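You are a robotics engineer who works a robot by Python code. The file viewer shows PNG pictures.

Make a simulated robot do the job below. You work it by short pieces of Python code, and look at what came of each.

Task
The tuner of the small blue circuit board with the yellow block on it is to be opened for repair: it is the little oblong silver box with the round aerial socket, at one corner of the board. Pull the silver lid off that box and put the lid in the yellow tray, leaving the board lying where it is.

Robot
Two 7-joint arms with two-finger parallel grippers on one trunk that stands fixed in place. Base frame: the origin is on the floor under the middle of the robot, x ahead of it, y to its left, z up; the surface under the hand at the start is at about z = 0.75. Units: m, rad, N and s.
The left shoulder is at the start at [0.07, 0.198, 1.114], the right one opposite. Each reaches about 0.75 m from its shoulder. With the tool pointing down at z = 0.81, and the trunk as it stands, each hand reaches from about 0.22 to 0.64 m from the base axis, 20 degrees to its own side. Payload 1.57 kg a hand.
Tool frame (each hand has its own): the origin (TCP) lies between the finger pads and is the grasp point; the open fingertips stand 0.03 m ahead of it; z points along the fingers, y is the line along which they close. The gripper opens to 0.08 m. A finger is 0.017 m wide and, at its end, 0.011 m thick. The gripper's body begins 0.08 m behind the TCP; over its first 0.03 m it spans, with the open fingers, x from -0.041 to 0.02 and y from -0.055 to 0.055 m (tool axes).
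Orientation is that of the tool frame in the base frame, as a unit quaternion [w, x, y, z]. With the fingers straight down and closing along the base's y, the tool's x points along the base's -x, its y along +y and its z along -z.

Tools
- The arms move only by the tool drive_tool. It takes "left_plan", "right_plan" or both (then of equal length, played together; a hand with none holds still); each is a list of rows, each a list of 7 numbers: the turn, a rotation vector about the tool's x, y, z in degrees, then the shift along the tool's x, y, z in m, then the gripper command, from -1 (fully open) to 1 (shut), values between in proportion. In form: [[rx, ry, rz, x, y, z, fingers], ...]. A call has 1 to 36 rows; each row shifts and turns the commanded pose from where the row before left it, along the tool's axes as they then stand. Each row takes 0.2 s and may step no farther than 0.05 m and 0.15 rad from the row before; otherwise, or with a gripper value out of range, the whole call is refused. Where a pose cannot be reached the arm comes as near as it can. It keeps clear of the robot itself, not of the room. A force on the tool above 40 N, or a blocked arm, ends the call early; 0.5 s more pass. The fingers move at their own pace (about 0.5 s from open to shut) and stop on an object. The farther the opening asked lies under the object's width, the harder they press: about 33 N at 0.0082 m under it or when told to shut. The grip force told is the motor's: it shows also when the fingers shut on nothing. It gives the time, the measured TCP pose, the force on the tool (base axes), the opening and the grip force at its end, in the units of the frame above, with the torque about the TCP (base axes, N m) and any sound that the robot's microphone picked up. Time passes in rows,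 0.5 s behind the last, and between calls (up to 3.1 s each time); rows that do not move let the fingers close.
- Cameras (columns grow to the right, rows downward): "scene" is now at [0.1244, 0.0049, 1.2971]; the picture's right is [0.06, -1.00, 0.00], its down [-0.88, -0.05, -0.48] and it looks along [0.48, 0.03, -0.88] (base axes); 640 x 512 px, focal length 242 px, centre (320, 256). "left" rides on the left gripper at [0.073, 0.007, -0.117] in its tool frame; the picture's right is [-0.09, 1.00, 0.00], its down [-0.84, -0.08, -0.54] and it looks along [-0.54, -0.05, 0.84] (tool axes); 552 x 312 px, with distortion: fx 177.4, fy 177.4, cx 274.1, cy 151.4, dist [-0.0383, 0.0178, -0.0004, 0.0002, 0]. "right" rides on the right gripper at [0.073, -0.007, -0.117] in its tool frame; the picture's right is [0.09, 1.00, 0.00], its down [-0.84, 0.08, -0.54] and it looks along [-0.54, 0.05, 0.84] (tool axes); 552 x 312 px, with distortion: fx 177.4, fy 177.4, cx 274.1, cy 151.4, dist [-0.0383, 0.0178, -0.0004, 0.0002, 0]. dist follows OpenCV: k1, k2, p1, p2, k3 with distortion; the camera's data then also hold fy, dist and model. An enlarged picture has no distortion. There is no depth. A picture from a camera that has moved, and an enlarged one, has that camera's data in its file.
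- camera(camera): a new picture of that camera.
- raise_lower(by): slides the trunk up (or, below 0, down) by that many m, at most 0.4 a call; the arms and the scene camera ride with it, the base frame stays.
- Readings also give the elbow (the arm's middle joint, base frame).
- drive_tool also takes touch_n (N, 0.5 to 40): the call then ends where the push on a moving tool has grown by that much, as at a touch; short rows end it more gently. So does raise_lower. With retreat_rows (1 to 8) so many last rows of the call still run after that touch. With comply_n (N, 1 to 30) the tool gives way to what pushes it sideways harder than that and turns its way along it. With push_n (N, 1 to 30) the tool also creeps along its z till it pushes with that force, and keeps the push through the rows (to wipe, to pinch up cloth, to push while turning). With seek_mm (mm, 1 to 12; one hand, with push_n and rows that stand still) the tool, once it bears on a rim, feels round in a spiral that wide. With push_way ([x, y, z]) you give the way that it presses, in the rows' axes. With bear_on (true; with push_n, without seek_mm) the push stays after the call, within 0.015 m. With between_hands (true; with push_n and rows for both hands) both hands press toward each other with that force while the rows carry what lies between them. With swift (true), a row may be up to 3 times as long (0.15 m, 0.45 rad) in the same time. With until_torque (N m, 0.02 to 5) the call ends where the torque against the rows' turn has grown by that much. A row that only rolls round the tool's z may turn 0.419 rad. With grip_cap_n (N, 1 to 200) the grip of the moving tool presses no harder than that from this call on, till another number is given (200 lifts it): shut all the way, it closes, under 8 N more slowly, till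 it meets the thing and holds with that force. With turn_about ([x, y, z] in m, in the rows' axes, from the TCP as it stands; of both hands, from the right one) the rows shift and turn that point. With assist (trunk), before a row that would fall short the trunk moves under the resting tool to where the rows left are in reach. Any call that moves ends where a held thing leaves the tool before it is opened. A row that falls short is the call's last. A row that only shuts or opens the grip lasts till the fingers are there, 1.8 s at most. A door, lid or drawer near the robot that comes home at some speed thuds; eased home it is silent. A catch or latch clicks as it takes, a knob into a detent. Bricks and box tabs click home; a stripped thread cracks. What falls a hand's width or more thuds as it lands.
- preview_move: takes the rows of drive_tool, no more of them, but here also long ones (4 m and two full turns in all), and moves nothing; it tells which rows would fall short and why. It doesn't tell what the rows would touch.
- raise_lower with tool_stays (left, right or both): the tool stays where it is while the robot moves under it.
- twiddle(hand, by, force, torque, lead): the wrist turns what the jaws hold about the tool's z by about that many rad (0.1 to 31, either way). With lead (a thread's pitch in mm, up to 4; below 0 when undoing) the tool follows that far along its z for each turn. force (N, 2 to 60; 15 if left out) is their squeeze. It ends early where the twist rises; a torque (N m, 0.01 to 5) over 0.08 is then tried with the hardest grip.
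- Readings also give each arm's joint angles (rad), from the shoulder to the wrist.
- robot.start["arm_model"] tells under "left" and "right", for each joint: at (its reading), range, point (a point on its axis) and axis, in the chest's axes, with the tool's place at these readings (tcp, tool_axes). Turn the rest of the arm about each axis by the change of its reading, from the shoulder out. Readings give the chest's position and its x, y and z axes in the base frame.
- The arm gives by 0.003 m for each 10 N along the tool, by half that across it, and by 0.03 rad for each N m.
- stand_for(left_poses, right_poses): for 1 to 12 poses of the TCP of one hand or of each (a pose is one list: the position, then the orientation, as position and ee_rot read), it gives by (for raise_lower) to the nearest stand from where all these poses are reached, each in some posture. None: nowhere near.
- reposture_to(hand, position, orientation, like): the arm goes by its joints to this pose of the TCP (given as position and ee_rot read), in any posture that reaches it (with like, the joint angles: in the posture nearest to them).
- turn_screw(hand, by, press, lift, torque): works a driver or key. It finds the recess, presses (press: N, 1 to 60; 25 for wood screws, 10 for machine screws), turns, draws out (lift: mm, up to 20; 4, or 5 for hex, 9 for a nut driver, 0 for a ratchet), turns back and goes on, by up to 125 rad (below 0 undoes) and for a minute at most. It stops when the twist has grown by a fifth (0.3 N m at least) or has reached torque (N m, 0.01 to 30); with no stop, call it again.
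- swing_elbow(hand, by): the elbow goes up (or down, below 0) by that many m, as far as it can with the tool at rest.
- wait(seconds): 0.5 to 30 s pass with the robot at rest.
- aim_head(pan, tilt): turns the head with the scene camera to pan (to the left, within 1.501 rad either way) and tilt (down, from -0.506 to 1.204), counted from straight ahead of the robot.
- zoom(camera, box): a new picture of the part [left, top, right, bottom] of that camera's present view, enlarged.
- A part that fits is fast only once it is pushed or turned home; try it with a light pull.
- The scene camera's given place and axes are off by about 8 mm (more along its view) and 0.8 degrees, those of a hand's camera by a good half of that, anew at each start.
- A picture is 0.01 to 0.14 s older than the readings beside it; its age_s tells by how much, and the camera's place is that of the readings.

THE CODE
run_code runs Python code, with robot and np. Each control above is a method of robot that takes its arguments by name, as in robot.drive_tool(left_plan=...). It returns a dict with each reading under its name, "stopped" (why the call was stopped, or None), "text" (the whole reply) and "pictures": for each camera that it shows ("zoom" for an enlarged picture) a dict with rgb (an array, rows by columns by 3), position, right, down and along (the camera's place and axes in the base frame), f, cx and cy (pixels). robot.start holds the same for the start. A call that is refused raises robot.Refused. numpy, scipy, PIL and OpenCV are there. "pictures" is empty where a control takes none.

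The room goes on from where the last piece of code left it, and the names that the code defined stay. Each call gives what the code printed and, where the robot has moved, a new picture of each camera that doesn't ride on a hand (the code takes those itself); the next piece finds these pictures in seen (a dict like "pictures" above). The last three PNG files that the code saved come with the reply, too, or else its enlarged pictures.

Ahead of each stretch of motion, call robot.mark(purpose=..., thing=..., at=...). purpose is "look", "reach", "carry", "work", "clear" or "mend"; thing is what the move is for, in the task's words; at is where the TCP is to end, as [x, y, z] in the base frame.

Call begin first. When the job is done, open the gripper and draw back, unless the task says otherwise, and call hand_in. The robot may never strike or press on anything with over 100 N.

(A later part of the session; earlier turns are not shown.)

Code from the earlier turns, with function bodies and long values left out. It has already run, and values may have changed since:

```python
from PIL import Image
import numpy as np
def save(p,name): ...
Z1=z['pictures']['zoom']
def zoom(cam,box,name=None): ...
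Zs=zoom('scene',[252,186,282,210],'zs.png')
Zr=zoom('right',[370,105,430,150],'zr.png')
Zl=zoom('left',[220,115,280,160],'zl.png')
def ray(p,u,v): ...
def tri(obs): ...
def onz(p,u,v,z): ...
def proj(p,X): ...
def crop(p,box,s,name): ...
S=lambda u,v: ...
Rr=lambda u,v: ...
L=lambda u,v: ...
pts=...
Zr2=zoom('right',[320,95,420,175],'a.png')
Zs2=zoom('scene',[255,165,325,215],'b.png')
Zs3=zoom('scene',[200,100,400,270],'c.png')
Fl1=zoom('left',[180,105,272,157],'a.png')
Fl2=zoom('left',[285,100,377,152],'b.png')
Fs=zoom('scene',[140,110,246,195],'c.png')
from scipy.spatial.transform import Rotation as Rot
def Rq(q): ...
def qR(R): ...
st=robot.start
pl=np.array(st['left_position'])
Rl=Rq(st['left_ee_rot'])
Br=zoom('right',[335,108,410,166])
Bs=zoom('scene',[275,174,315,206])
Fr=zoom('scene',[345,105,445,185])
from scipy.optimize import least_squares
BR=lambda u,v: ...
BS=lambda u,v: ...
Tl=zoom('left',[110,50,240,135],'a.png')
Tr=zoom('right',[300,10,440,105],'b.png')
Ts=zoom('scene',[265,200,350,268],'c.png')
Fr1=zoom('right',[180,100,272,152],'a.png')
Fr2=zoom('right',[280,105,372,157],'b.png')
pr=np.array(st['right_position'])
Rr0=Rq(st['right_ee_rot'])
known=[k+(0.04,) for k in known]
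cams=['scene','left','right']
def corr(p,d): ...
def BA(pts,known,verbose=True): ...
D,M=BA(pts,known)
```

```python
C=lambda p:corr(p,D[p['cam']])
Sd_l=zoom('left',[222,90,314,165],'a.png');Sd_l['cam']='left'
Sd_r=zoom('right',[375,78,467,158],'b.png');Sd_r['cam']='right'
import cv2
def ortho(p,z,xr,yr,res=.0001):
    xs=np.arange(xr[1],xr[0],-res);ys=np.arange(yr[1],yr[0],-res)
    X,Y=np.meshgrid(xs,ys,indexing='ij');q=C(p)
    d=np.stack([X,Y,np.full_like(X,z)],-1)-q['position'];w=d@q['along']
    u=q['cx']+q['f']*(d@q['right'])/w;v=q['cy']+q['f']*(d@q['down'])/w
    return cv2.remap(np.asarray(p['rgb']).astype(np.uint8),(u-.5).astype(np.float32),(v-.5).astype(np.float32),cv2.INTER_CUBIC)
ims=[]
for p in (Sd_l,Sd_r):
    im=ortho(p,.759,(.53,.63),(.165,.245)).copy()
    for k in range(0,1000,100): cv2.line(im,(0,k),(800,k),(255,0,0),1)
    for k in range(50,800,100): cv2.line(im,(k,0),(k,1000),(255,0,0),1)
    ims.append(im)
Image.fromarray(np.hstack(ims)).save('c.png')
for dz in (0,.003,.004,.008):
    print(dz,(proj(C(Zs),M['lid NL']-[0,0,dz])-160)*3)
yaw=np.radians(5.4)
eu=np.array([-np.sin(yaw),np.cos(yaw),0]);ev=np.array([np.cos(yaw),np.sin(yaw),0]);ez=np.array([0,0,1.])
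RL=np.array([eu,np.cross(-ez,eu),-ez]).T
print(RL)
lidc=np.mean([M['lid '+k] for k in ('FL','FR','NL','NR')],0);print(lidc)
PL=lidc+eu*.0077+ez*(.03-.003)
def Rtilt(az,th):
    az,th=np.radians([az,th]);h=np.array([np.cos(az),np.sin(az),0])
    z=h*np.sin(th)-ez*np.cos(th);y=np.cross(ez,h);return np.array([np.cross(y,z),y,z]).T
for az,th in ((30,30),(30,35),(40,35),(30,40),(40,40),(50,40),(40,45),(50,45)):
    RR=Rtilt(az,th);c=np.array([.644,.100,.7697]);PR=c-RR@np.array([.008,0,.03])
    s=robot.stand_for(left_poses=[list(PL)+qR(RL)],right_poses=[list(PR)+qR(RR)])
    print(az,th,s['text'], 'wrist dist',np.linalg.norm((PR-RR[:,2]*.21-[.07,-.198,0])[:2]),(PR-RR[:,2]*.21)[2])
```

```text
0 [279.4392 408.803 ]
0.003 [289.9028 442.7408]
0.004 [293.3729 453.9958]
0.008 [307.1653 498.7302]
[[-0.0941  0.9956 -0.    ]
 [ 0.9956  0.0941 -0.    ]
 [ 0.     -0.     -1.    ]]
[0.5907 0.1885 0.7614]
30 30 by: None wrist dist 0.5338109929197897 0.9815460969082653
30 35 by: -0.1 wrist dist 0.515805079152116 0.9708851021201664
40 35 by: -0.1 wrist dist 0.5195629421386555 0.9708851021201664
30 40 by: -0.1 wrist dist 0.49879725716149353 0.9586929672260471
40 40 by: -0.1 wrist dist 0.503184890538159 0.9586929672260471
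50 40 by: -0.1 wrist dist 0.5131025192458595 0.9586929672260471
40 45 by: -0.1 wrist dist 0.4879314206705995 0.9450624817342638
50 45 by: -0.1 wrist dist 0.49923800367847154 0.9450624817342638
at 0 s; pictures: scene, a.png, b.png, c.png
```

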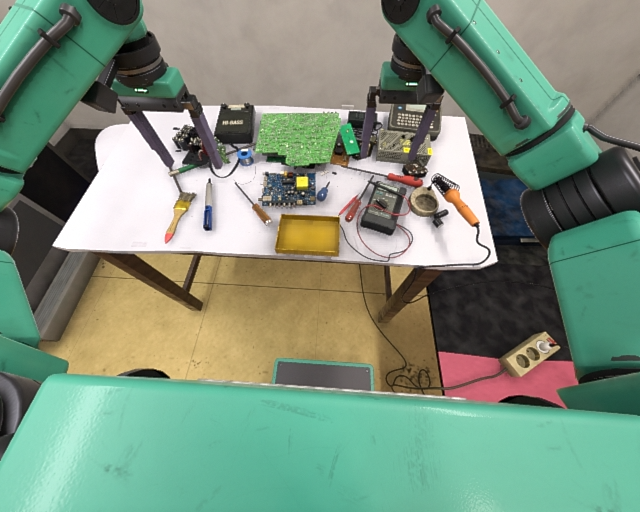

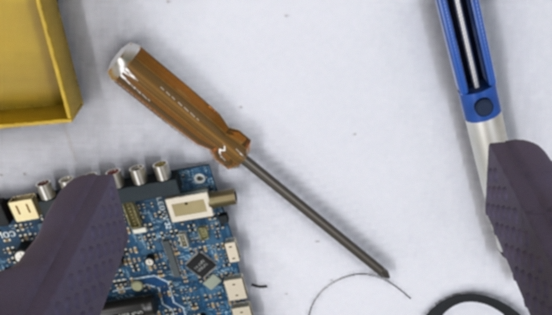

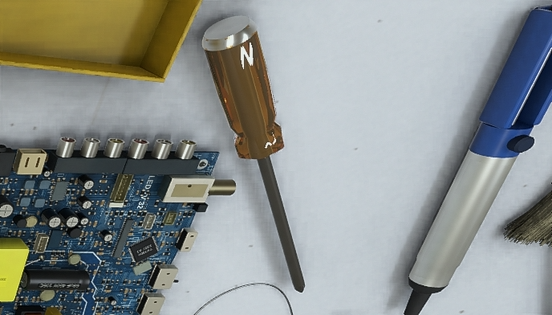

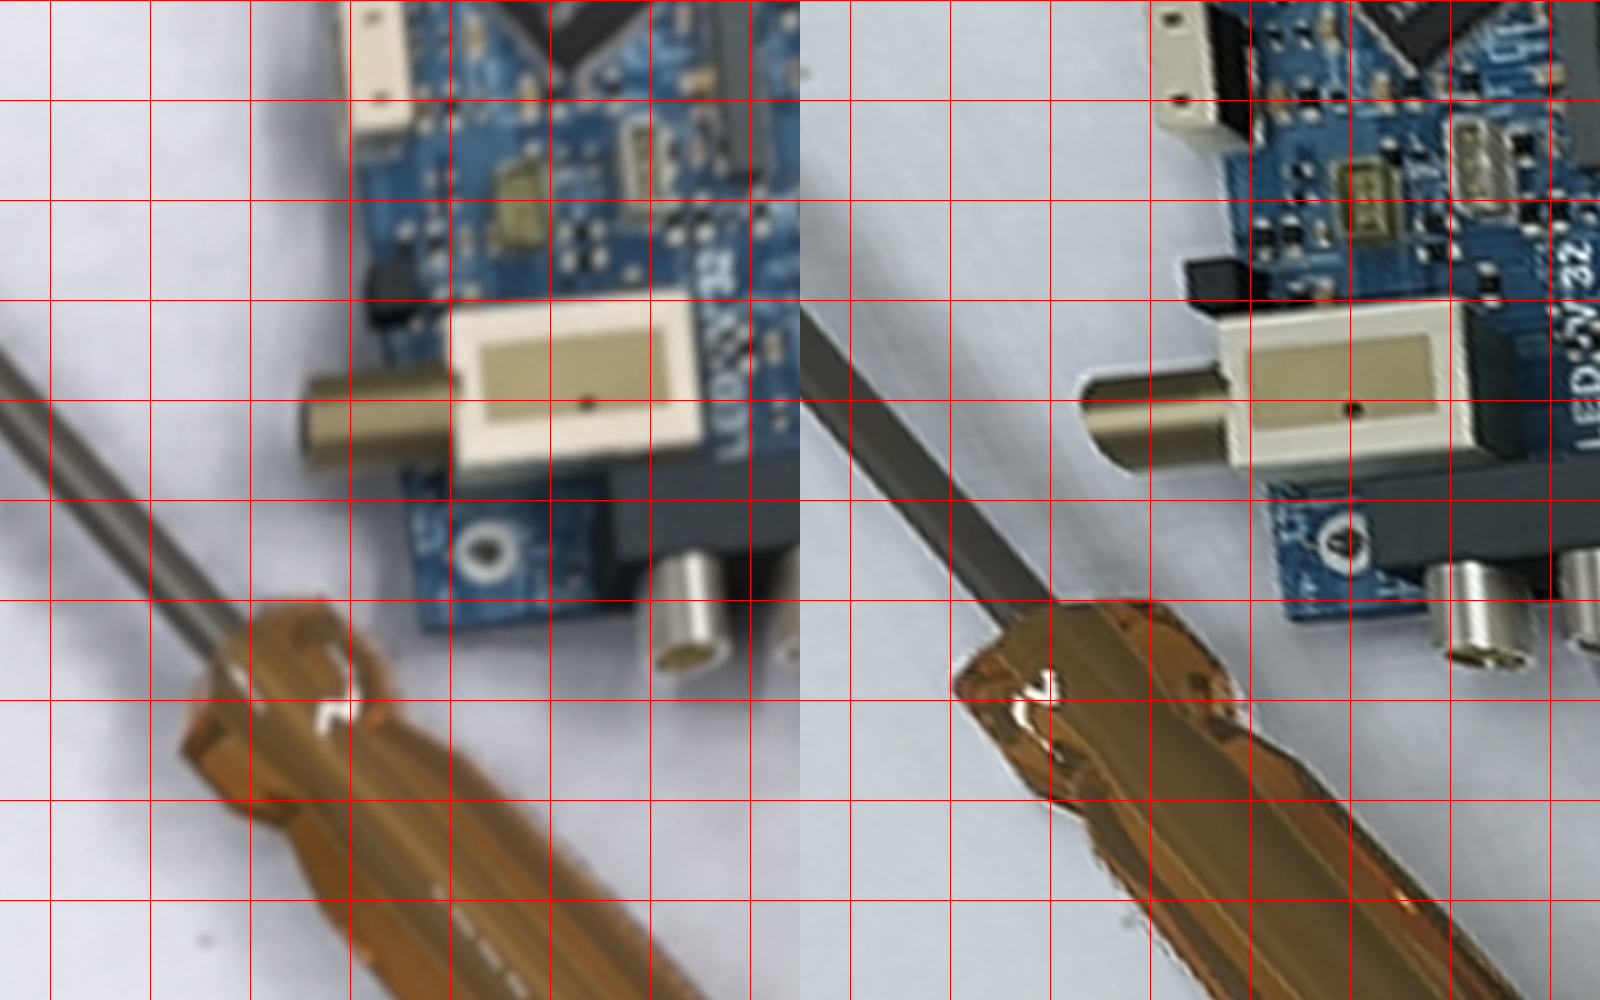

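```python
def pose(r,h): return np.array(r[h+'_position']),Rq(r[h+'_ee_rot'])
def gval(w): return float(np.clip(1-2*w/.08,-1,1))
def rows_from(P0,R0,traj):
    rows=[];P,R=np.array(P0),R0
    for p,r,g in traj:
        rows.append([float(a) for a in np.degrees(Rot.from_matrix(R.T@r).as_rotvec())]+[float(a) for a in R.T@(p-P)]+[float(g)])
        P,R=p,r
    return rows
def ease(n): 
    t=np.arange(1,n+1)/n; return .5-.5*np.cos(np.pi*t)
def bez(cp,s):
    cp=[np.array(c,float) for c in cp]
    while len(cp)>1: cp=[a+(b-a)*s for a,b in zip(cp,cp[1:])]
    return cp[0]
def path(cp,R0,R1,g0,g1,n):
    rv=Rot.from_matrix(R0.T@R1).as_rotvec()
    return [(bez(cp,s),R0@Rot.from_rotvec(rv*s).as_matrix(),g0+(g1-g0)*min(1,(i+1)/(n*.5))) for i,s in enumerate(ease(n))]
robot.mark(purpose='reach',thing='tuner lid and blue circuit board',at=[float(pl[0]),float(pl[1]),float(pl[2]-.1)])
r=robot.raise_lower(by=-0.1);print(r['text'])
pL,rL=pose(r,'left');pR,rR=pose(r,'right')
RR=Rtilt(40,38);cR=np.array([.645,.099,.7697]);PR=cR-RR@np.array([.008,0,.03])
PL1=PL+ez*.03;PR1=PR+ez*.018
n=18
lp=rows_from(pL,rL,path([pL,PL1+[-.01,.005,.06],PL1],rL,RL,-1,gval(.022),n))
rp=rows_from(pR,rR,path([pR,PR1+[-.03,-.03,.05],PR1],rR,RR,-1,1,n))
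print(np.abs(np.array(lp)).max(0),np.abs(np.array(rp)).max(0))
print(robot.preview_move(left_plan=lp,right_plan=rp)['text']);print(PL1,PR1)
```

```text
time: 1.8
left_position: [0.4725, 0.262, 0.9093]
left_ee_rot: [-0.001, 0.001, 1.0, 0.0]
left_wrist_force: [0.1, -0.1, 0.2]
left_torque: [0.03, 0.03, -0.03]
left_width: 0.08
left_grip_force: 0.0
left_joint angles: [1.393, 0.969, -0.995, 1.815, 1.573, -2.009, 0.815]
left_elbow: [0.2305, 0.3897, 0.9977]
right_position: [0.5313, -0.0959, 0.8979]
right_ee_rot: [-0.001, -0.001, 1.0, -0.001]
right_wrist_force: [0.2, 0.3, 0.2]
right_torque: [0.0, -0.02, 0.01]
right_width: 0.0798
right_grip_force: 0.1
right_joint angles: [1.428, 0.361, -1.044, 1.422, 1.346, -2.016, 0.972]
right_elbow: [0.3152, -0.2672, 0.9926]
trunk travel left (down, up): [-0.587, 0.353]
chest position: [0.0031, 0.0008, 1.0128]
chest axes: [[1.0, 0.0, -0.0027], [0.0, 1.0, -0.0006], [0.0027, 0.0006, 1.0]]
head pan, tilt: [0.058, 1.066]
[0.0073 0.0081 7.3354 0.0142 0.0046 0.0083 0.8389] [1.1537 3.176  3.3316 0.0118 0.0171 0.0119 1.    ]
every row is in reach
[0.59   0.1961 0.8184] [0.6357 0.0912 0.8163]
at 2 s; pictures: scene
```

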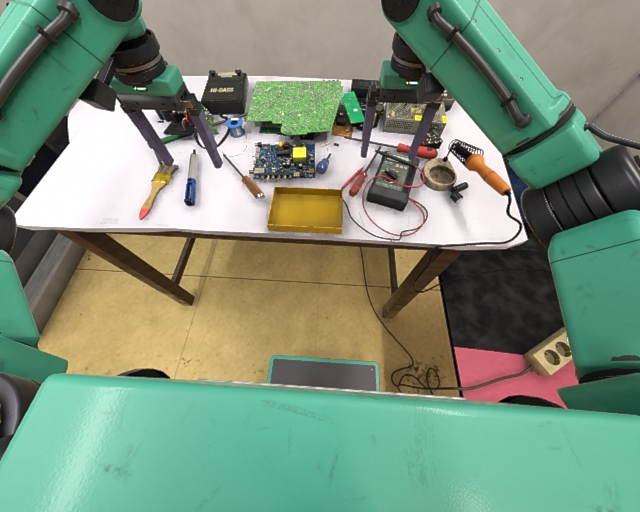

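```python
def zoom_at(cam,X,wpx,name=None):
    p=robot.camera(camera=cam)['pictures'][cam];p['cam']=cam
    q=C(p);d=np.array(X)-q['position'];x,y=(d@q['right'])/(d@q['along']),(d@q['down'])/(d@q['along'])
    if 'dist' in p:
        r2=x*x+y*y;k=1+p['dist'][0]*r2+p['dist'][1]*r2*r2;x*=k;y*=k
    u,v=p['cx']+p['f']*x,p['cy']+p['f']*y
    H,W=p['rgb'].shape[:2];hp=wpx*H/W
    z=zoom(cam,[int(max(0,u-wpx/2)),int(max(0,v-hp/2)),int(min(W,u+wpx/2)),int(min(H,v+hp/2))],name);z['cam']=cam
    return z
A_l=zoom_at('left',lidc,60);A_r=zoom_at('right',lidc,60);A_s=zoom_at('scene',lidc,40);A_board=zoom_at('scene',[.635,.125,.755],100)
crop(A_l,(0,0,552,315),2,'a.png');crop(A_r,(0,0,552,315),2,'b.png');crop(A_s,(0,0,640,512),2,'c.png')
lp2=rows_from(pL,rL,path([pL,PL1+[-.01,.005,.06],PL1],rL,RL,-1,gval(.022),n)+[(PL,RL,gval(.022))])
rp2=rows_from(pR,rR,path([pR,PR1+[-.03,-.03,.05],PR1],rR,RR,-1,1,n)+[(PR,RR,1)])
print(robot.preview_move(left_plan=lp2,right_plan=rp2))
for P in (A_l,A_r,A_s):
    print([ (proj(C(P),M[k])*2).round(0) for k in ('lid FL','lid FR','lid NR','lid NL','dot','hole')])
```

```text
{'stopped': None, 'text': 'every row is in reach', 'every row is in reach': '', 'pictures': {}}
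[array([701., 360.]), array([478., 393.]), array([434., 277.]), array([666., 242.]), array([549., 301.]), array([623., 161.])]
[array([657., 390.]), array([407., 388.]), array([474., 256.]), array([728., 258.]), array([577., 301.]), array([646., 169.])]
[array([511., 465.]), array([818., 459.]), array([807., 599.]), array([495., 607.]), array([666., 553.]), array([567., 732.])]
at 2 s; pictures: scene, a.png, b.png, c.png
```

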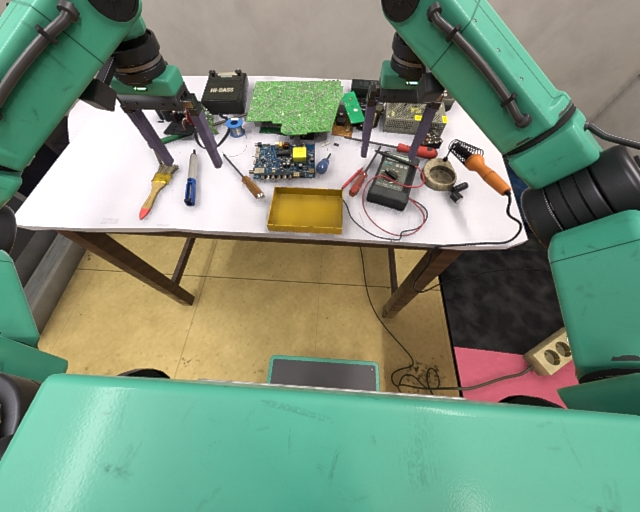

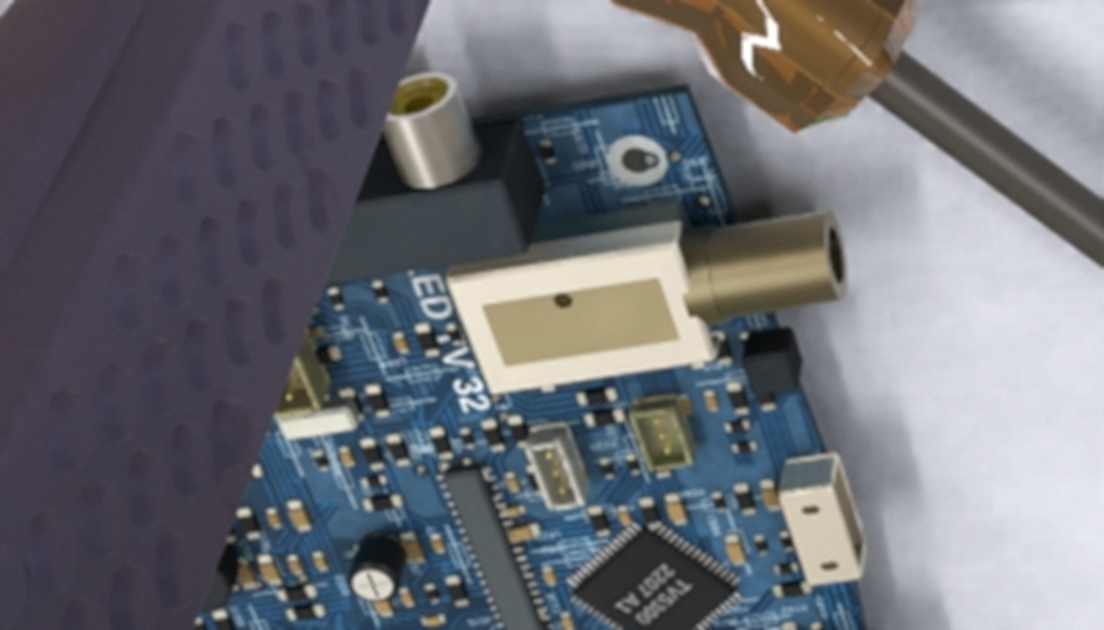

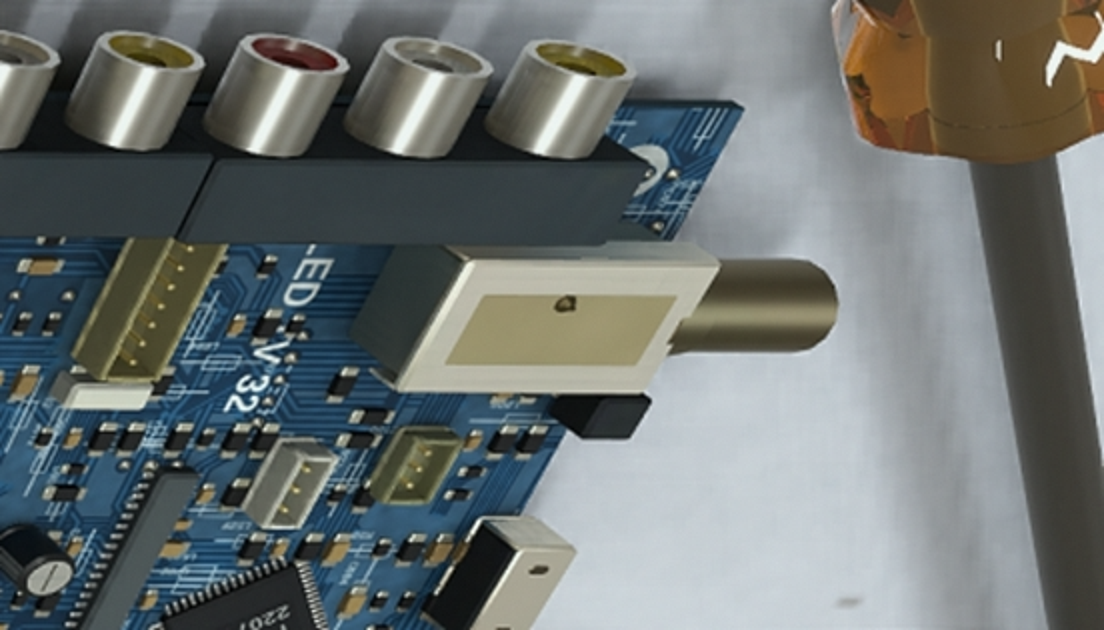

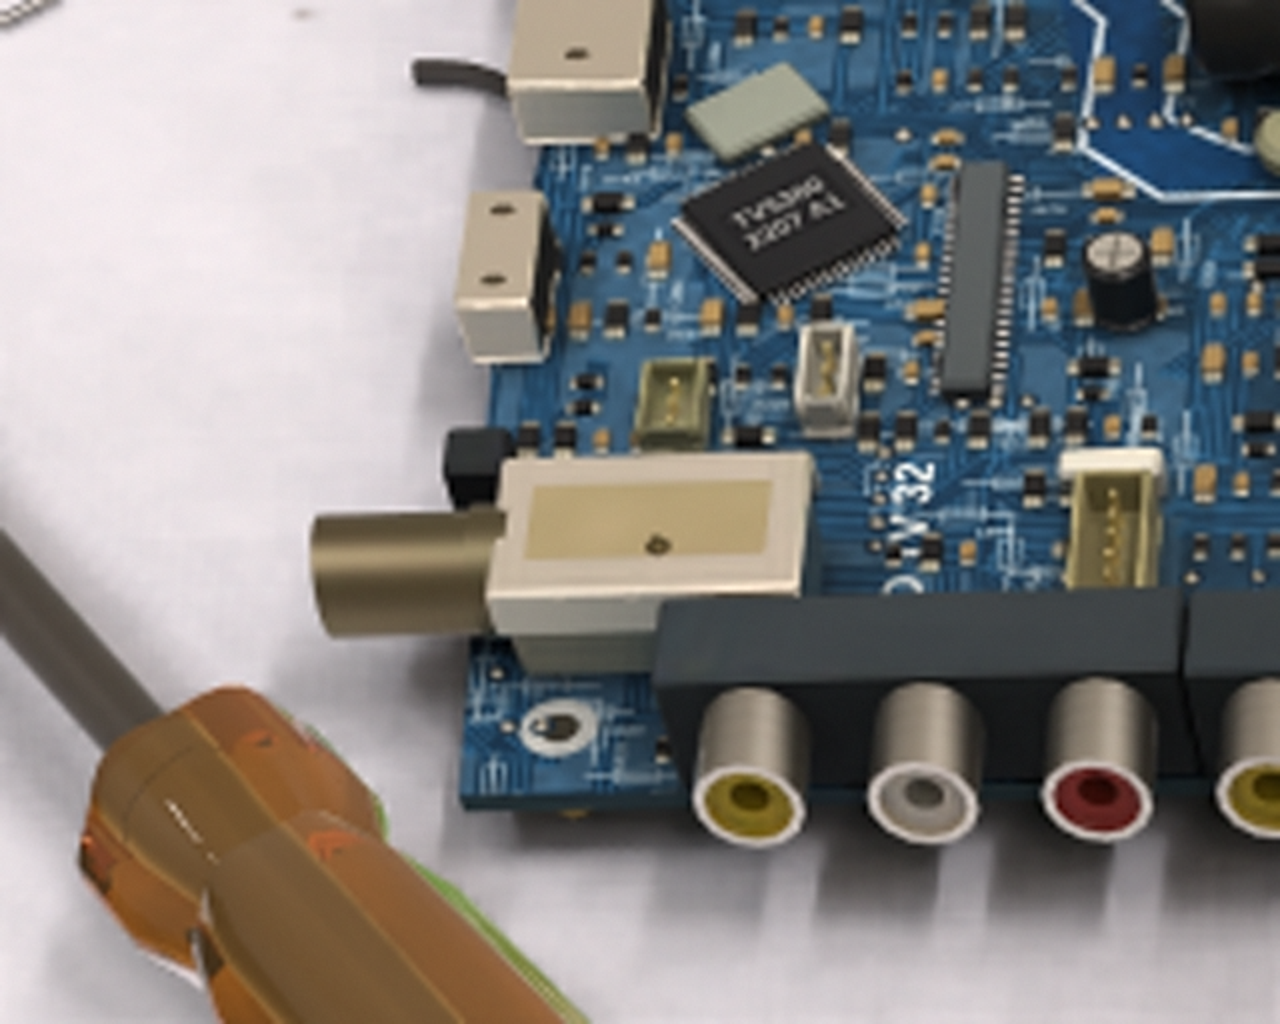

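```python
def add(P,s,d):
    for k,(u,v) in d.items(): pts.setdefault(k,[]).append((P,u/s,v/s))
add(A_l,2,{'lid FL':(714,360),'lid FR':(492,394),'lid NR':(447,276),'lid NL':(679,240),'dot':(563,300),'hole':(637,161),'rca NL':(505,176),'rca FL':(526,249),'board NL':(686,88),'cap3':(372,584),'blk FL':(802,390),'blk FR':(757,396)})
add(A_r,2,{'lid FL':(647,392),'lid FR':(396,391),'lid NR':(465,260),'lid NL':(719,263),'dot':(567,304),'rca NL':(654,163),'rca FL':(604,244),'board NL':(745,107),'cap3':(50,578),'blk FL':(628,439),'blk FR':(583,438)})
add(A_s,2,{'lid FL':(502,460),'lid FR':(810,452),'lid NR':(799,590),'lid NL':(487,598),'dot':(658,545),'hole':(560,727),'rca NL':(653,688),'rca FL':(662,602),'board NL':(461,795),'cap3':(1115,254)})
D,M=BA(pts,known,False)
lidc=np.mean([M['lid '+k] for k in ('FL','FR','NL','NR')],0);print(lidc,M['yel NL'],M['rca FL'])
PL=lidc+eu*.0077+ez*(.03-.003)
cR=M['yel NL']+[.0115,-.0087,0];PR=cR-RR@np.array([.008,0,.03])
PL1=PL+ez*.02;PR1=PR+ez*.010
lp=rows_from(pL,rL,path([pL,PL1+[-.01,.005,.06],PL1],rL,RL,-1,gval(.022),n))
rp=rows_from(pR,rR,path([pR,PR1+[-.03,-.03,.05],PR1],rR,RR,-1,1,n))
robot.mark(purpose='reach',thing='tuner lid (left hand) and yellow block of the board (right hand)',at=[float(a) for a in PL1])
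r=robot.drive_tool(left_plan=lp,right_plan=rp);print(r['text']);print(PL1,PR1,qR(RL),qR(RR))
B_l=zoom_at('left',lidc+ez*.008,80);B_r=zoom_at('right',lidc+ez*.008,80);B_r2=zoom_at('right',cR,110)
crop(B_l,(0,0,552,315),2,'a.png');crop(B_r,(0,0,552,315),2,'b.png');crop(B_r2,(0,0,552,315),2,'c.png')
```

```text
[0.5926 0.1901 0.7616] [0.6358 0.1092 0.7696] [0.582  0.1867 0.7637]
time: 6.4
left_position: [0.5917, 0.1976, 0.8086]
left_ee_rot: [0.001, 0.672, 0.74, 0.0]
left_wrist_force: [0.0, 0.7, 0.6]
left_torque: [0.0, -0.05, -0.03]
left_width: 0.0219
left_grip_force: 0.1
left_joint angles: [1.484, 0.471, -1.388, 1.086, 1.433, -1.656, -0.874]
left_elbow: [0.3034, 0.2854, 0.9994]
right_position: [0.6378, 0.0916, 0.809]
right_ee_rot: [0.306, -0.323, 0.888, 0.112]
right_wrist_force: [-0.5, 0.1, 0.4]
right_torque: [0.0, 0.02, 0.02]
right_width: 0.0
right_grip_force: 25.2
right_joint angles: [1.34, 0.091, -1.407, 1.136, 1.061, -0.972, 0.398]
right_elbow: [0.3158, -0.1924, 0.9593]
left joints allow a turn about the tool's z of: [2.094, -3.84]
right joints allow a turn about the tool's z of: [2.967, -3.491]
trunk travel left (down, up): [-0.587, 0.353]
chest position: [0.0032, 0.0019, 1.0136]
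chest axes: [[1.0, 0.0, -0.0035], [0.0, 1.0, -0.0007], [0.0035, 0.0007, 1.0]]
head pan, tilt: [0.058, 1.066]
[0.5919 0.1978 0.8086] [0.638  0.0927 0.8081] [np.float64(-0.0), np.float64(0.6730125135097733), np.float64(0.7396310949786097), np.float64(-0.0)] [np.float64(0.30593399230627694), np.float64(-0.32338639874356045), np.float64(0.8884968283066811), np.float64(0.11135086684971018)]
at 6 s; pictures: scene, a.png, b.png, c.png
```

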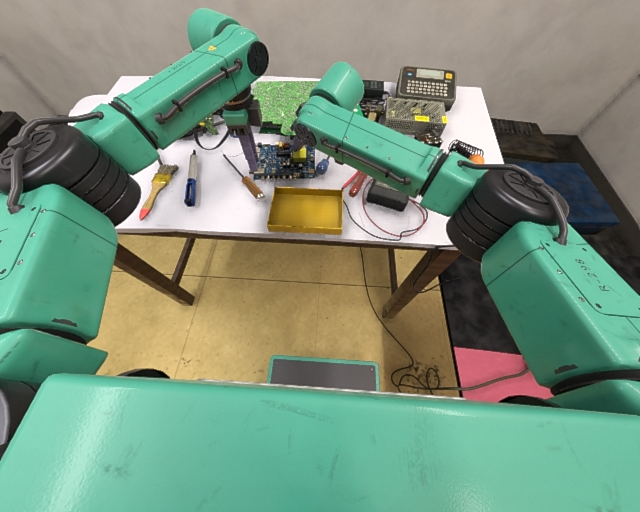

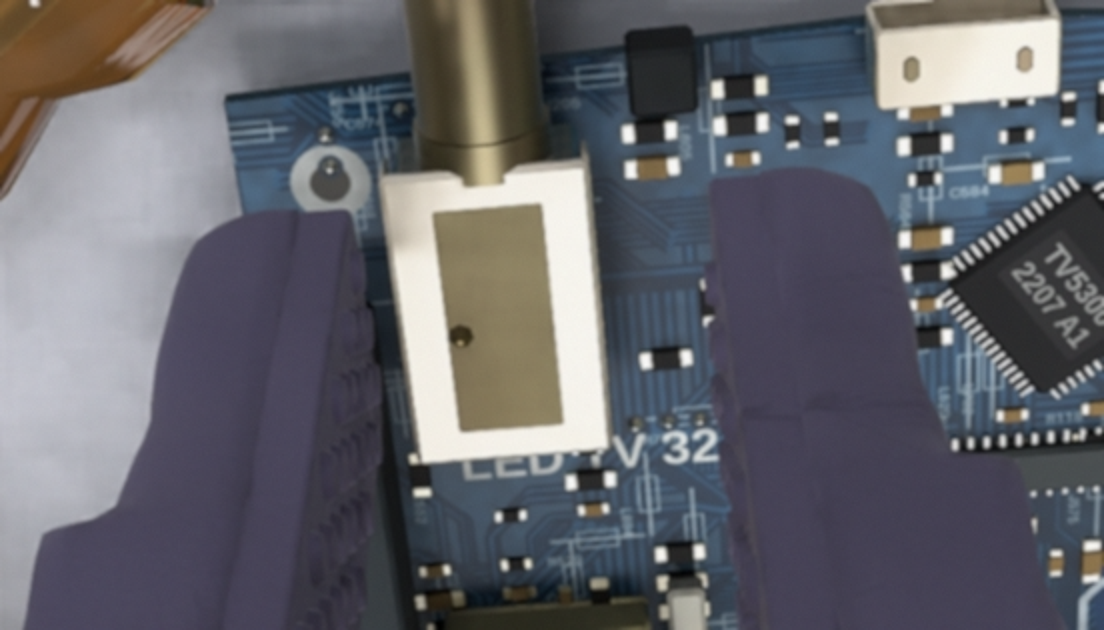

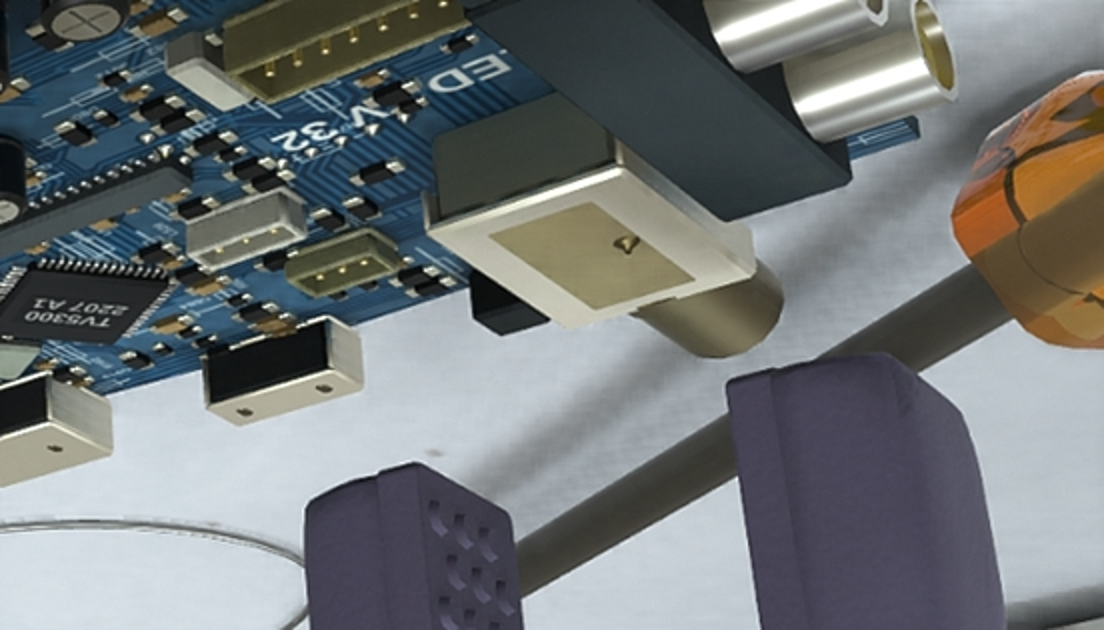

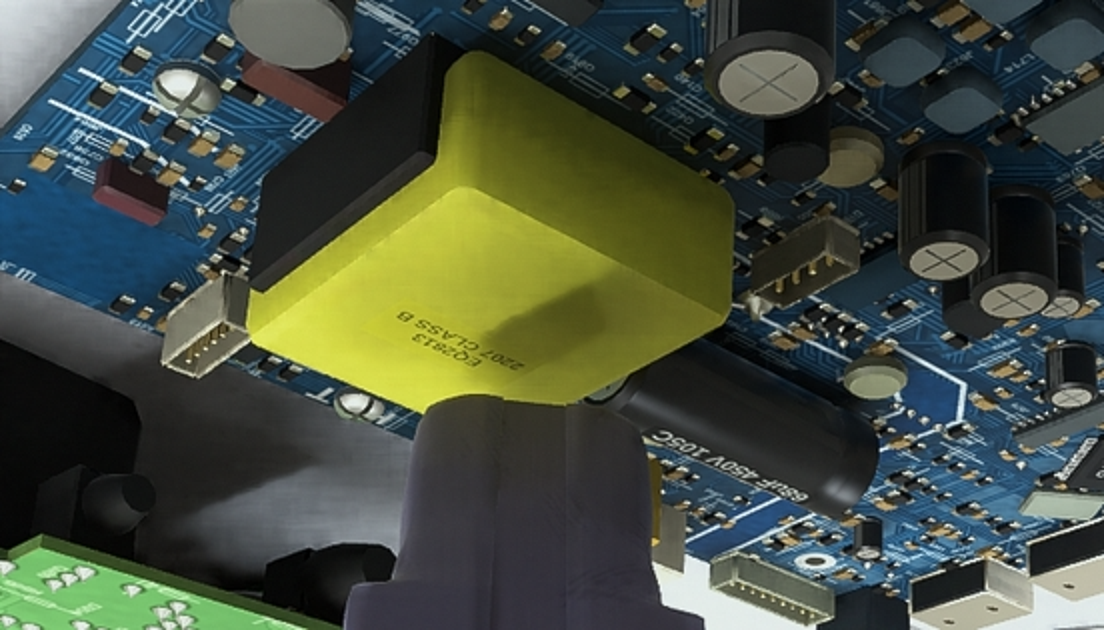

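```python
pL,rL=pose(r,'left');pR,rR=pose(r,'right')
for P in (A_l,A_r,A_s): P['grp']='A'+P['cam']
for P in (B_l,B_r,B_r2): P['grp']='B'+P['cam']
add(B_l,2,{'lid FL':(588,166),'lid FR':(611,447),'lid NR':(420,462),'lid NL':(382,184),'dot':(461,336),'hole':(331,182),'board NL':(225,101)})
add(B_r,2,{'lid FL':(566,331),'lid FR':(428,232),'lid NR':(622,168),'lid NL':(757,271),'dot':(626,243),'rca NL':(852,181),'rca FL':(727,222),'board NL':(920,136),'cap3':(5,211),'blk FR':(473,319),'blk FL':(502,336)})
add(B_r2,2,{'bigcap':(767,83),'cap1':(943,261),'cap2':(1014,301),'cap3':(1077,396),'hole FL':(815,561),'screw':(358,406)})
hw=r['left_width']/2
known2=known+[(B_l,349/2,211/2,pL,rL,(1,-1),hw),(B_l,711/2,181/2,pL,rL,(1,1),hw),
 (B_r,727/2,380/2,pL,rL,(-1,-1),hw),(B_r,418/2,462/2,pL,rL,(-1,1),hw),(B_r,510/2,513/2,pL,rL,(1,1),hw)]
def BA2(pts,known):
    names=list(pts);G=lambda p:p.get('grp','0'+p['cam'])
    grps=sorted({G(o[0]) for v in pts.values() for o in v});n0=21+6*len(grps)
    x0=np.concatenate([np.concatenate([D[c] for c in cams]),[.0075,0,.03],np.zeros(6*len(grps))]+[M[n] if n in M else tri(pts[n])[0] for n in names])
    def res(x):
        Dd={c:x[6*i:6*i+6] for i,c in enumerate(cams)};E={g:x[21+6*i:27+6*i] for i,g in enumerate(grps)}
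        cache={}
        def Q(p):
            if id(p) not in cache: cache[id(p)]=corr(p,Dd[p['cam']]+E[G(p)])
            return cache[id(p)]
        r=[]
        for c in cams:
            s=1 if c=='scene' else .55
            r+=list(Dd[c][:3]/(.006*s))+list(Dd[c][3:]/(np.radians(.6)*s))
        for g in grps: r+=list(E[g][:3]/.0005)+list(E[g][3:]/.002)
        r+=[(x[18]-.0075)/.001,x[19]/.0005,(x[20]-.03)/.0005]
        for i,n in enumerate(names):
            X=x[n0+3*i:n0+3+3*i]
            for p,u,v in pts[n]:
                dist=np.linalg.norm(X-p['position'])
                r+=list((proj(Q(p),X)-[u,v])/p['f']*dist/(.0001+.0005*dist))
        for p,u,v,P,R,(sx,sy),hw in known:
            X=P+R@np.array([sx*x[18],sy*(hw+x[19]),x[20]])
            dist=np.linalg.norm(X-p['position'])
            r+=list((proj(Q(p),X)-[u,v])/p['f']*dist/(.0002 if 'grp' in p else .0008))
        return np.array(r)
    s=least_squares(res,x0,loss='soft_l1',x_scale=1e-3);x=s.x
    print('cost',s.cost,len(s.fun),np.abs(s.fun).max(),x[18:21],s.fun[-10:].round(1))
    return {c:x[6*i:6*i+6] for i,c in enumerate(cams)},{n:x[n0+3*i:n0+3+3*i] for i,n in enumerate(names)},{g:x[21+6*i:27+6*i] for i,g in enumerate(grps)},x[18:21]
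D,M,E,tip=BA2(pts,known2)
for k in M: print(k,M[k],(rL.T@(M[k]-pL)*1000).round(1))
print(D)
B_s=zoom_at('scene',lidc+ez*.012,50);B_s['grp']='Bscene';crop(B_s,(0,0,640,512),2,'a.png')
print(proj(corr(B_r2,D['right']+E['Bright']),pR+rR@[tip[0],0,.03])*2)
```

```text
cost 41.35779620919244 371 3.8520412280366796 [0.0079 0.001  0.0301] [ 0.5 -0.4  0.1  0.1  0.5  0.8  0.2 -0.  -0.3 -0.1]
lid FL [0.5949 0.2016 0.7653] [ 3.7  3.5 43.3]
lid FR [0.5974 0.1779 0.7648] [-20.1   3.7  43.8]
lid NR [0.5827 0.1763 0.7646] [-20.3 -11.1  44. ]
lid NL [0.5803 0.2001 0.7647] [  3.7 -11.2  43.9]
dot [0.586  0.1877 0.7654] [-9.2 -6.7 43.2]
rca NL [0.57   0.1851 0.7664] [-10.3 -22.8  42.1]
rca FL [0.5785 0.1857 0.7668] [-10.5 -14.3  41.8]
hole [0.5759 0.1958 0.7562] [ -0.2 -16.   52.4]
board NL [0.5682 0.2021 0.7559] [  6.9 -23.   52.7]
hole NR [0.5873 0.0616 0.7563] [-134.9  -17.5   52.5]
bigcap [0.6114 0.0885 0.7674] [-110.5    9.1   41.4]
cap1 [0.6159 0.1201 0.7665] [-79.4  16.5  42.2]
cap2 [0.6144 0.1299 0.7668] [-69.5  16.1  41.9]
cap3 [0.6242 0.1587 0.762 ] [-41.8  28.5  46.7]
yel NL [0.6319 0.1086 0.7724] [-92.4  31.4  36.3]
yel NR [0.6344 0.0766 0.7729] [-124.5   30.9   35.9]
yel FL [0.6689 0.1129 0.7725] [-91.7  68.7  36.3]
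screw [0.6986 0.115  0.7566] [-92.5  98.4  52.2]
board NR [0.5826 0.05   0.7548] [-145.9  -23.3   54. ]
hole FL [0.6846 0.1905 0.7559] [-15.9  91.7  52.8]
blk FL [0.6027 0.2087 0.7608] [10.1 11.9 47.8]
blk FR [0.6032 0.204  0.7608] [ 5.4 12.  47.8]
olive NL [0.6062 0.1954 0.7576] [-3.5 14.2 51.1]
olive NR [0.6061 0.1897 0.7585] [-9.1 13.5 50.1]
tray FL [0.5301 0.1406 0.7727] [-50.8 -66.8  35.9]
tray FR [ 0.5305 -0.0202  0.7739] [-210.8  -81.9   34.9]
tray NL [0.4205 0.141  0.7716] [ -39.9 -175.9   36.8]
tray NR [ 0.4207 -0.0201  0.7731] [-200.2 -191.1   35.5]
{'scene': array([ 0.0002, -0.0004,  0.0062, -0.0051, -0.0088, -0.0048]), 'left': array([ 0.0002, -0.003 , -0.0017, -0.0009,  0.0005, -0.0049]), 'right': array([ 0.0014,  0.0008, -0.0072, -0.003 ,  0.0064, -0.0104])}
[543.4841 411.3304]
at 6 s; pictures: a.png
```

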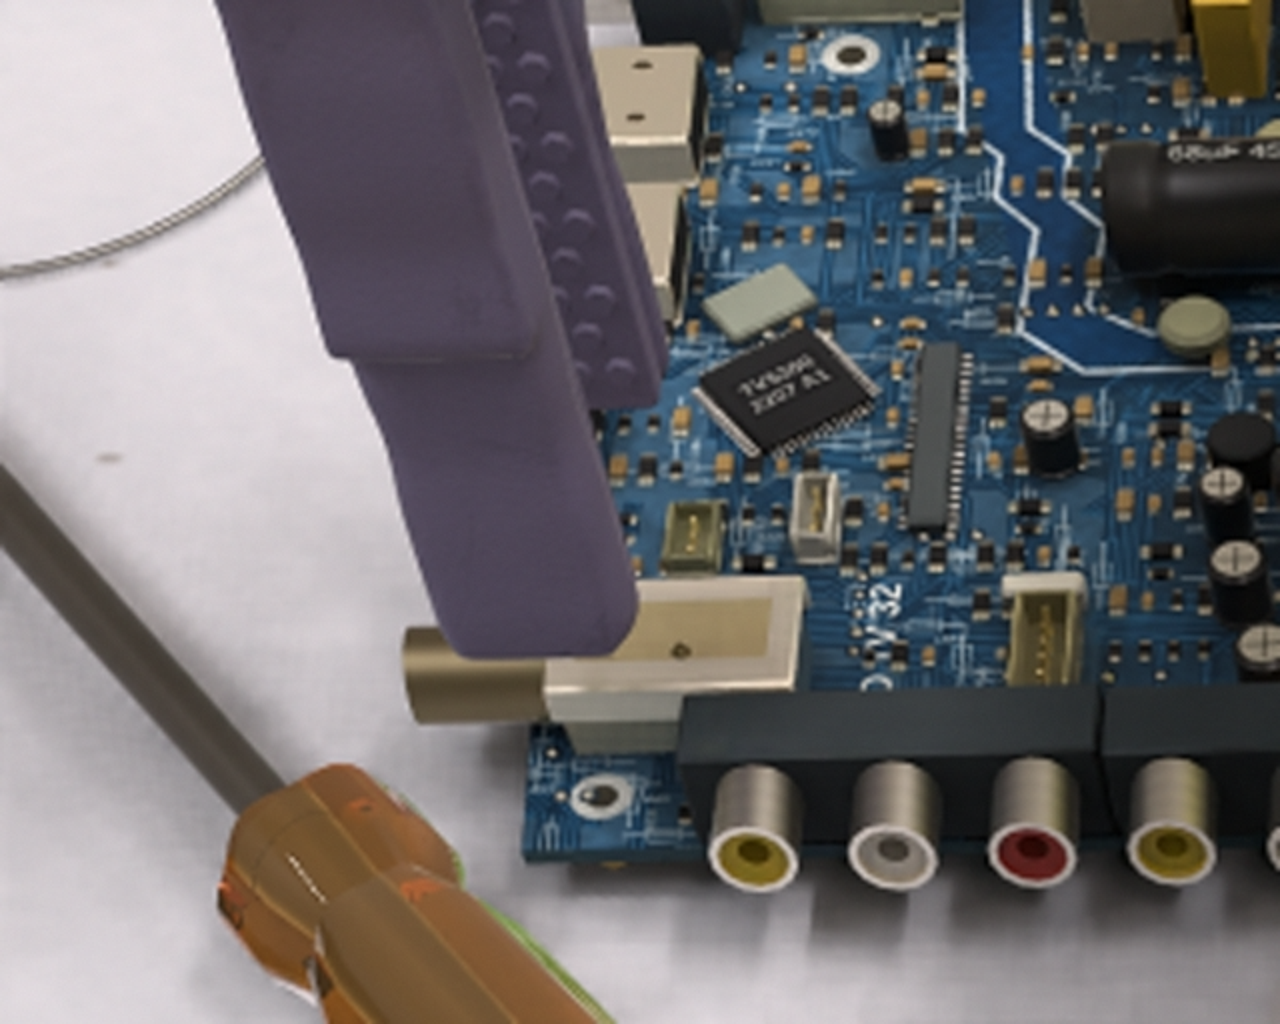

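```python
cR=np.array([.6425,.1005,.7715]);PR=cR-rR@np.array([.008,0,.03])
robot.mark(purpose='reach',thing='yellow block of the blue circuit board',at=[float(a) for a in PR])
rp=rows_from(pR,rR,path([pR,PR+[0,0,.005],PR+[0,0,.003],PR],rR,rR,1,1,5))
r=robot.drive_tool(right_plan=rp,touch_n=3)
print(r['stopped'],r['right_position'],r['right_wrist_force'],r['left_position'])
pR,rR=pose(r,'right')
th=np.radians(10);way=rR.T@(np.array([.766,.643,0])*np.sin(th)-ez*np.cos(th))
robot.mark(purpose='work',thing='blue circuit board (hold it down)',at=[float(a) for a in pR])
r=robot.drive_tool(right_plan=[[0,0,0,0,0,0,1]]*6,push_n=24,push_way=[float(a) for a in way],bear_on=True)
print(r['text'])
lidc=np.mean([M['lid '+k] for k in ('FL','FR','NL','NR')],0)
C_l=zoom_at('left',lidc+ez*.006,70);C_r=zoom_at('right',lidc+ez*.006,70);C_r2=zoom_at('right',cR,110)
crop(C_l,(0,0,552,315),2,'a.png');crop(C_r,(0,0,552,315),2,'b.png');crop(C_r2,(0,0,552,315),2,'c.png')
```

```text
stopped in row 5 (right hand): the force on the tool changed by as much as was asked; the commanded pose now lies on the row's line, as far along as the tool got [0.6334, 0.0909, 0.8026] [-0.1, 0.2, 0.6] [0.5917, 0.1974, 0.8083]
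time: 9.7
left_position: [0.5878, 0.1965, 0.8107]
left_ee_rot: [0.002, 0.673, 0.74, 0.002]
left_wrist_force: [-0.2, 0.1, -0.2]
left_mean force: [-0.21, -0.01, -0.15]
left_torque: [0.01, -0.04, 0.0]
left_width: 0.0219
left_grip_force: 0.0
left_joint angles: [1.482, 0.461, -1.389, 1.065, 1.431, -1.655, -0.883]
left_elbow: [0.3069, 0.2867, 1.0004]
right_position: [0.6331, 0.0906, 0.8021]
right_ee_rot: [0.317, -0.323, 0.884, 0.116]
right_wrist_force: [-5.6, -5.3, 25.7]
right_mean force: [-2.07, -2.74, 17.24]
right_still pressing with: 24
right_torque: [0.03, -0.06, -0.04]
right_width: 0.0
right_grip_force: 25.7
right_joint angles: [1.309, 0.091, -1.412, 1.136, 1.026, -0.937, 0.407]
right_elbow: [0.3135, -0.1937, 0.9569]
right joints allow a turn about the tool's z of: [2.967, -3.491]
trunk travel left (down, up): [-0.588, 0.352]
chest position: [-0.0024, -0.0015, 1.0138]
chest axes: [[1.0, -0.0001, 0.0027], [0.0001, 1.0, 0.0012], [-0.0027, -0.0012, 1.0]]
head pan, tilt: [0.058, 1.066]
at 10 s; pictures: scene, a.png, b.png, c.png
```

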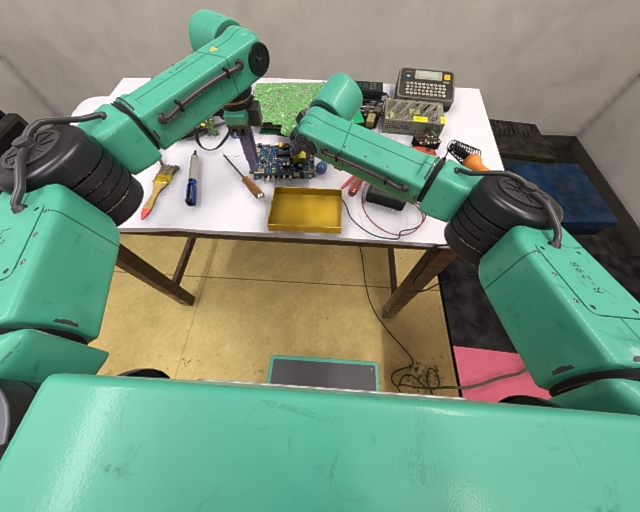

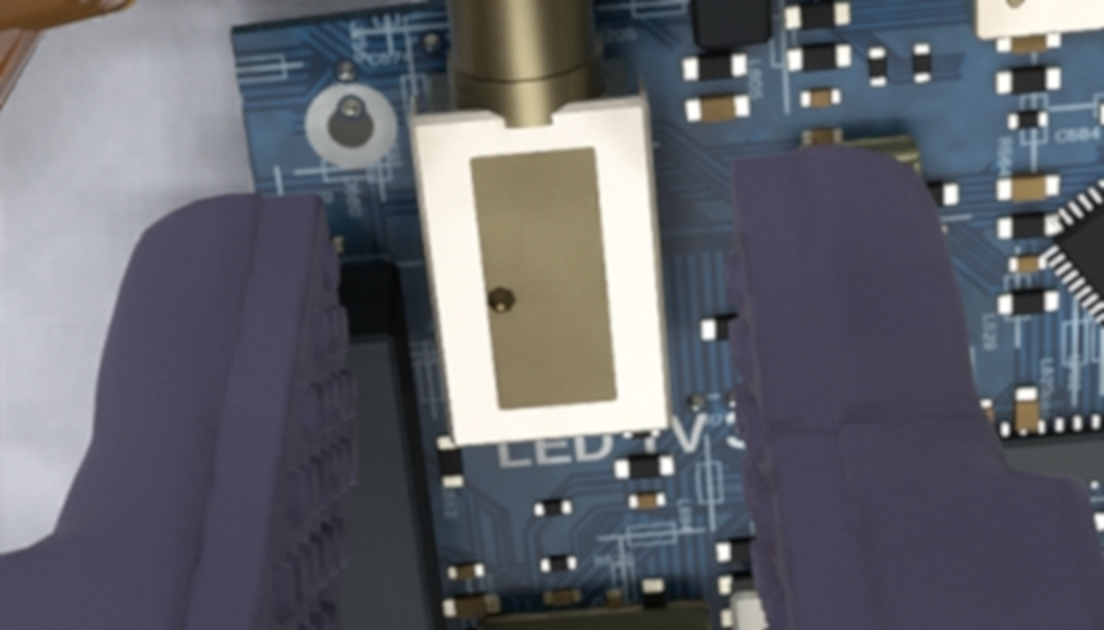

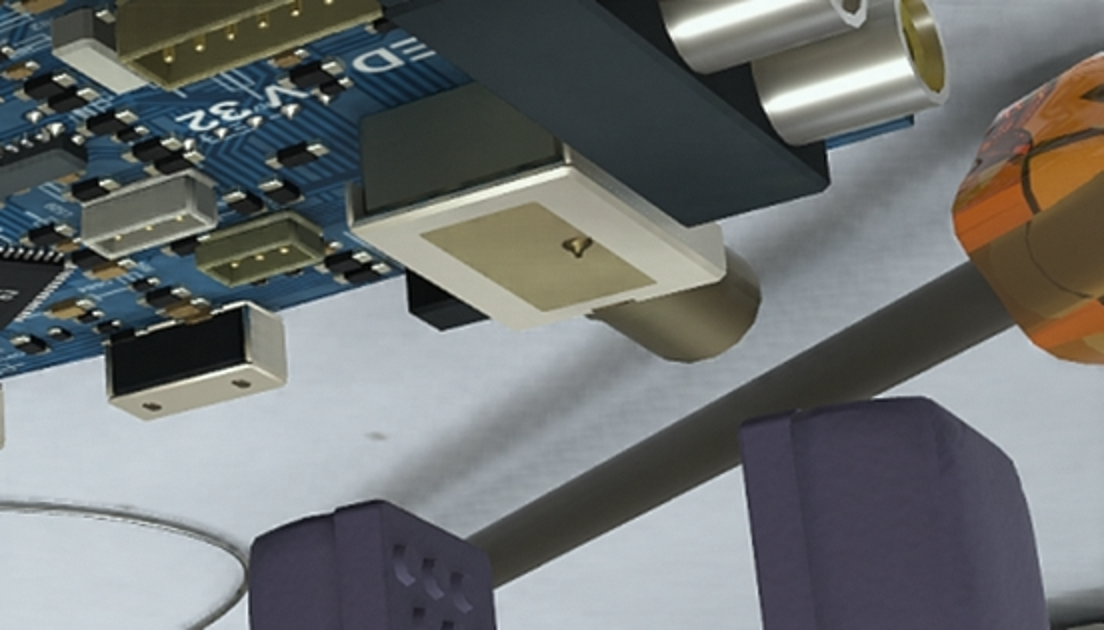

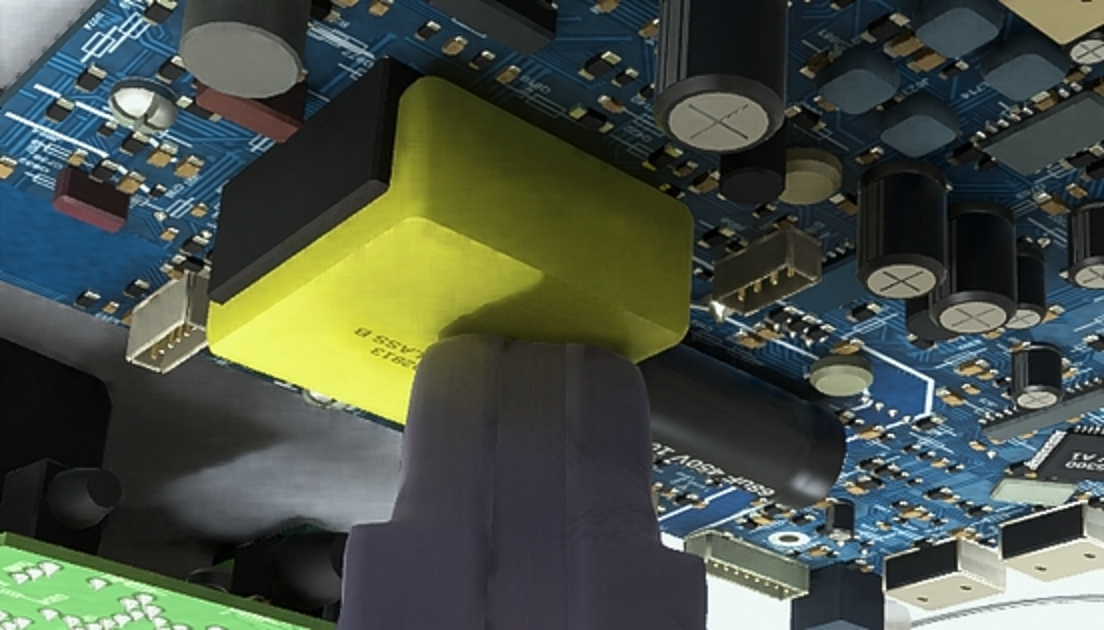

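```python
pL,rL=pose(r,'left');pR,rR=pose(r,'right')
for P in (C_l,C_r,C_r2): P['grp']='C'+P['cam']
add(C_l,2,{'lid FL':(648,105),'lid FR':(668,427),'lid NR':(455,445),'lid NL':(414,127),'dot':(501,299),'hole':(350,125),'board NL':(231,32),'rca FL':(391,336)})
add(C_r,2,{'lid FL':(512,332),'lid FR':(351,228),'lid NR':(572,167),'lid NL':(726,276),'dot':(577,245),'rca NL':(830,189),'rca FL':(688,227),'board NL':(914,125),'blk FR':(408,313),'blk FL':(441,331)})
add(C_r2,2,{'bigcap':(718,121),'cap1':(901,281),'cap2':(974,317),'cap3':(1038,398),'hole FL':(789,538)})
known3=known2+[(C_l,320/2,196/2,pL,rL,(1,-1),hw),(C_l,733/2,161/2,pL,rL,(1,1),hw),
 (C_r,740/2,423/2,pL,rL,(-1,-1),hw),(C_r,382/2,499/2,pL,rL,(-1,1),hw),(C_r,488/2,551/2,pL,rL,(1,1),hw)]
D,M,E,tip=BA2(pts,known3)
for k in ('lid FL','lid FR','lid NR','lid NL','rca FL','rca NL','blk FR'): print(k,M[k],(rL.T@(M[k]-pL)*1000).round(1))
lidc=np.mean([M['lid '+k] for k in ('FL','FR','NL','NR')],0)
uoff=(M['rca FL']-lidc)@eu+.0102
PL=lidc+eu*uoff+ez*(.03-.003);print(PL,uoff)
P1=PL+ez*.007
robot.mark(purpose='reach',thing='silver lid of the tuner',at=[float(a) for a in PL])
r=robot.drive_tool(left_plan=rows_from(pL,rL,path([pL,P1],rL,rL,gval(.022),gval(.022),3)),touch_n=3)
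print(r['text'],P1)
```

```text
cost 58.92451844500747 439 4.054309612353072 [0.0079 0.001  0.03  ] [-0.1 -2.4 -0.3 -1.5  2.1  0.   1.2  0.1  0.6  0.4]
lid FL [0.5949 0.2018 0.7653] [ 4.6  7.3 45.4]
lid FR [0.5973 0.1781 0.7649] [-19.2   7.4  45.8]
lid NR [0.5826 0.1765 0.7648] [-19.4  -7.3  45.9]
lid NL [0.5802 0.2002 0.765 ] [ 4.4 -7.5 45.7]
rca FL [0.5785 0.186  0.7669] [ -9.6 -10.5  43.8]
rca NL [0.5699 0.1853 0.7666] [ -9.5 -19.1  44. ]
blk FR [0.6031 0.2043 0.7609] [ 6.3 15.7 49.9]
[0.588  0.1971 0.792 ] 0.007975010428019316
time: 11.4
left_position: [0.5897, 0.1993, 0.7975]
left_ee_rot: [0.001, 0.672, 0.741, 0.001]
left_wrist_force: [0.0, -0.4, 0.5]
left_torque: [0.0, 0.04, 0.0]
left_width: 0.0219
left_grip_force: 0.0
left_joint angles: [1.463, 0.452, -1.395, 1.038, 1.421, -1.63, -0.901]
left_elbow: [0.3063, 0.2832, 0.9938]
right_position: [0.6332, 0.0906, 0.8022]
right_ee_rot: [0.315, -0.324, 0.885, 0.115]
right_wrist_force: [-2.9, -4.3, 23.4]
right_still pressing with: 24
right_torque: [0.08, -0.16, 0.0]
right_width: 0.0
right_grip_force: 26.0
right_joint angles: [1.309, 0.096, -1.412, 1.147, 1.023, -0.941, 0.412]
right_elbow: [0.3167, -0.1922, 0.9526]
left joints allow a turn about the tool's z of: [2.094, -4.014]
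trunk travel left (down, up): [-0.588, 0.352]
chest position: [-0.0003, -0.0006, 1.0136]
chest axes: [[1.0, -0.0001, 0.0014], [0.0, 1.0, 0.0009], [-0.0014, -0.0009, 1.0]]
head pan, tilt: [0.058, 1.066] [0.588  0.1971 0.799 ]
at 11 s; pictures: scene
```

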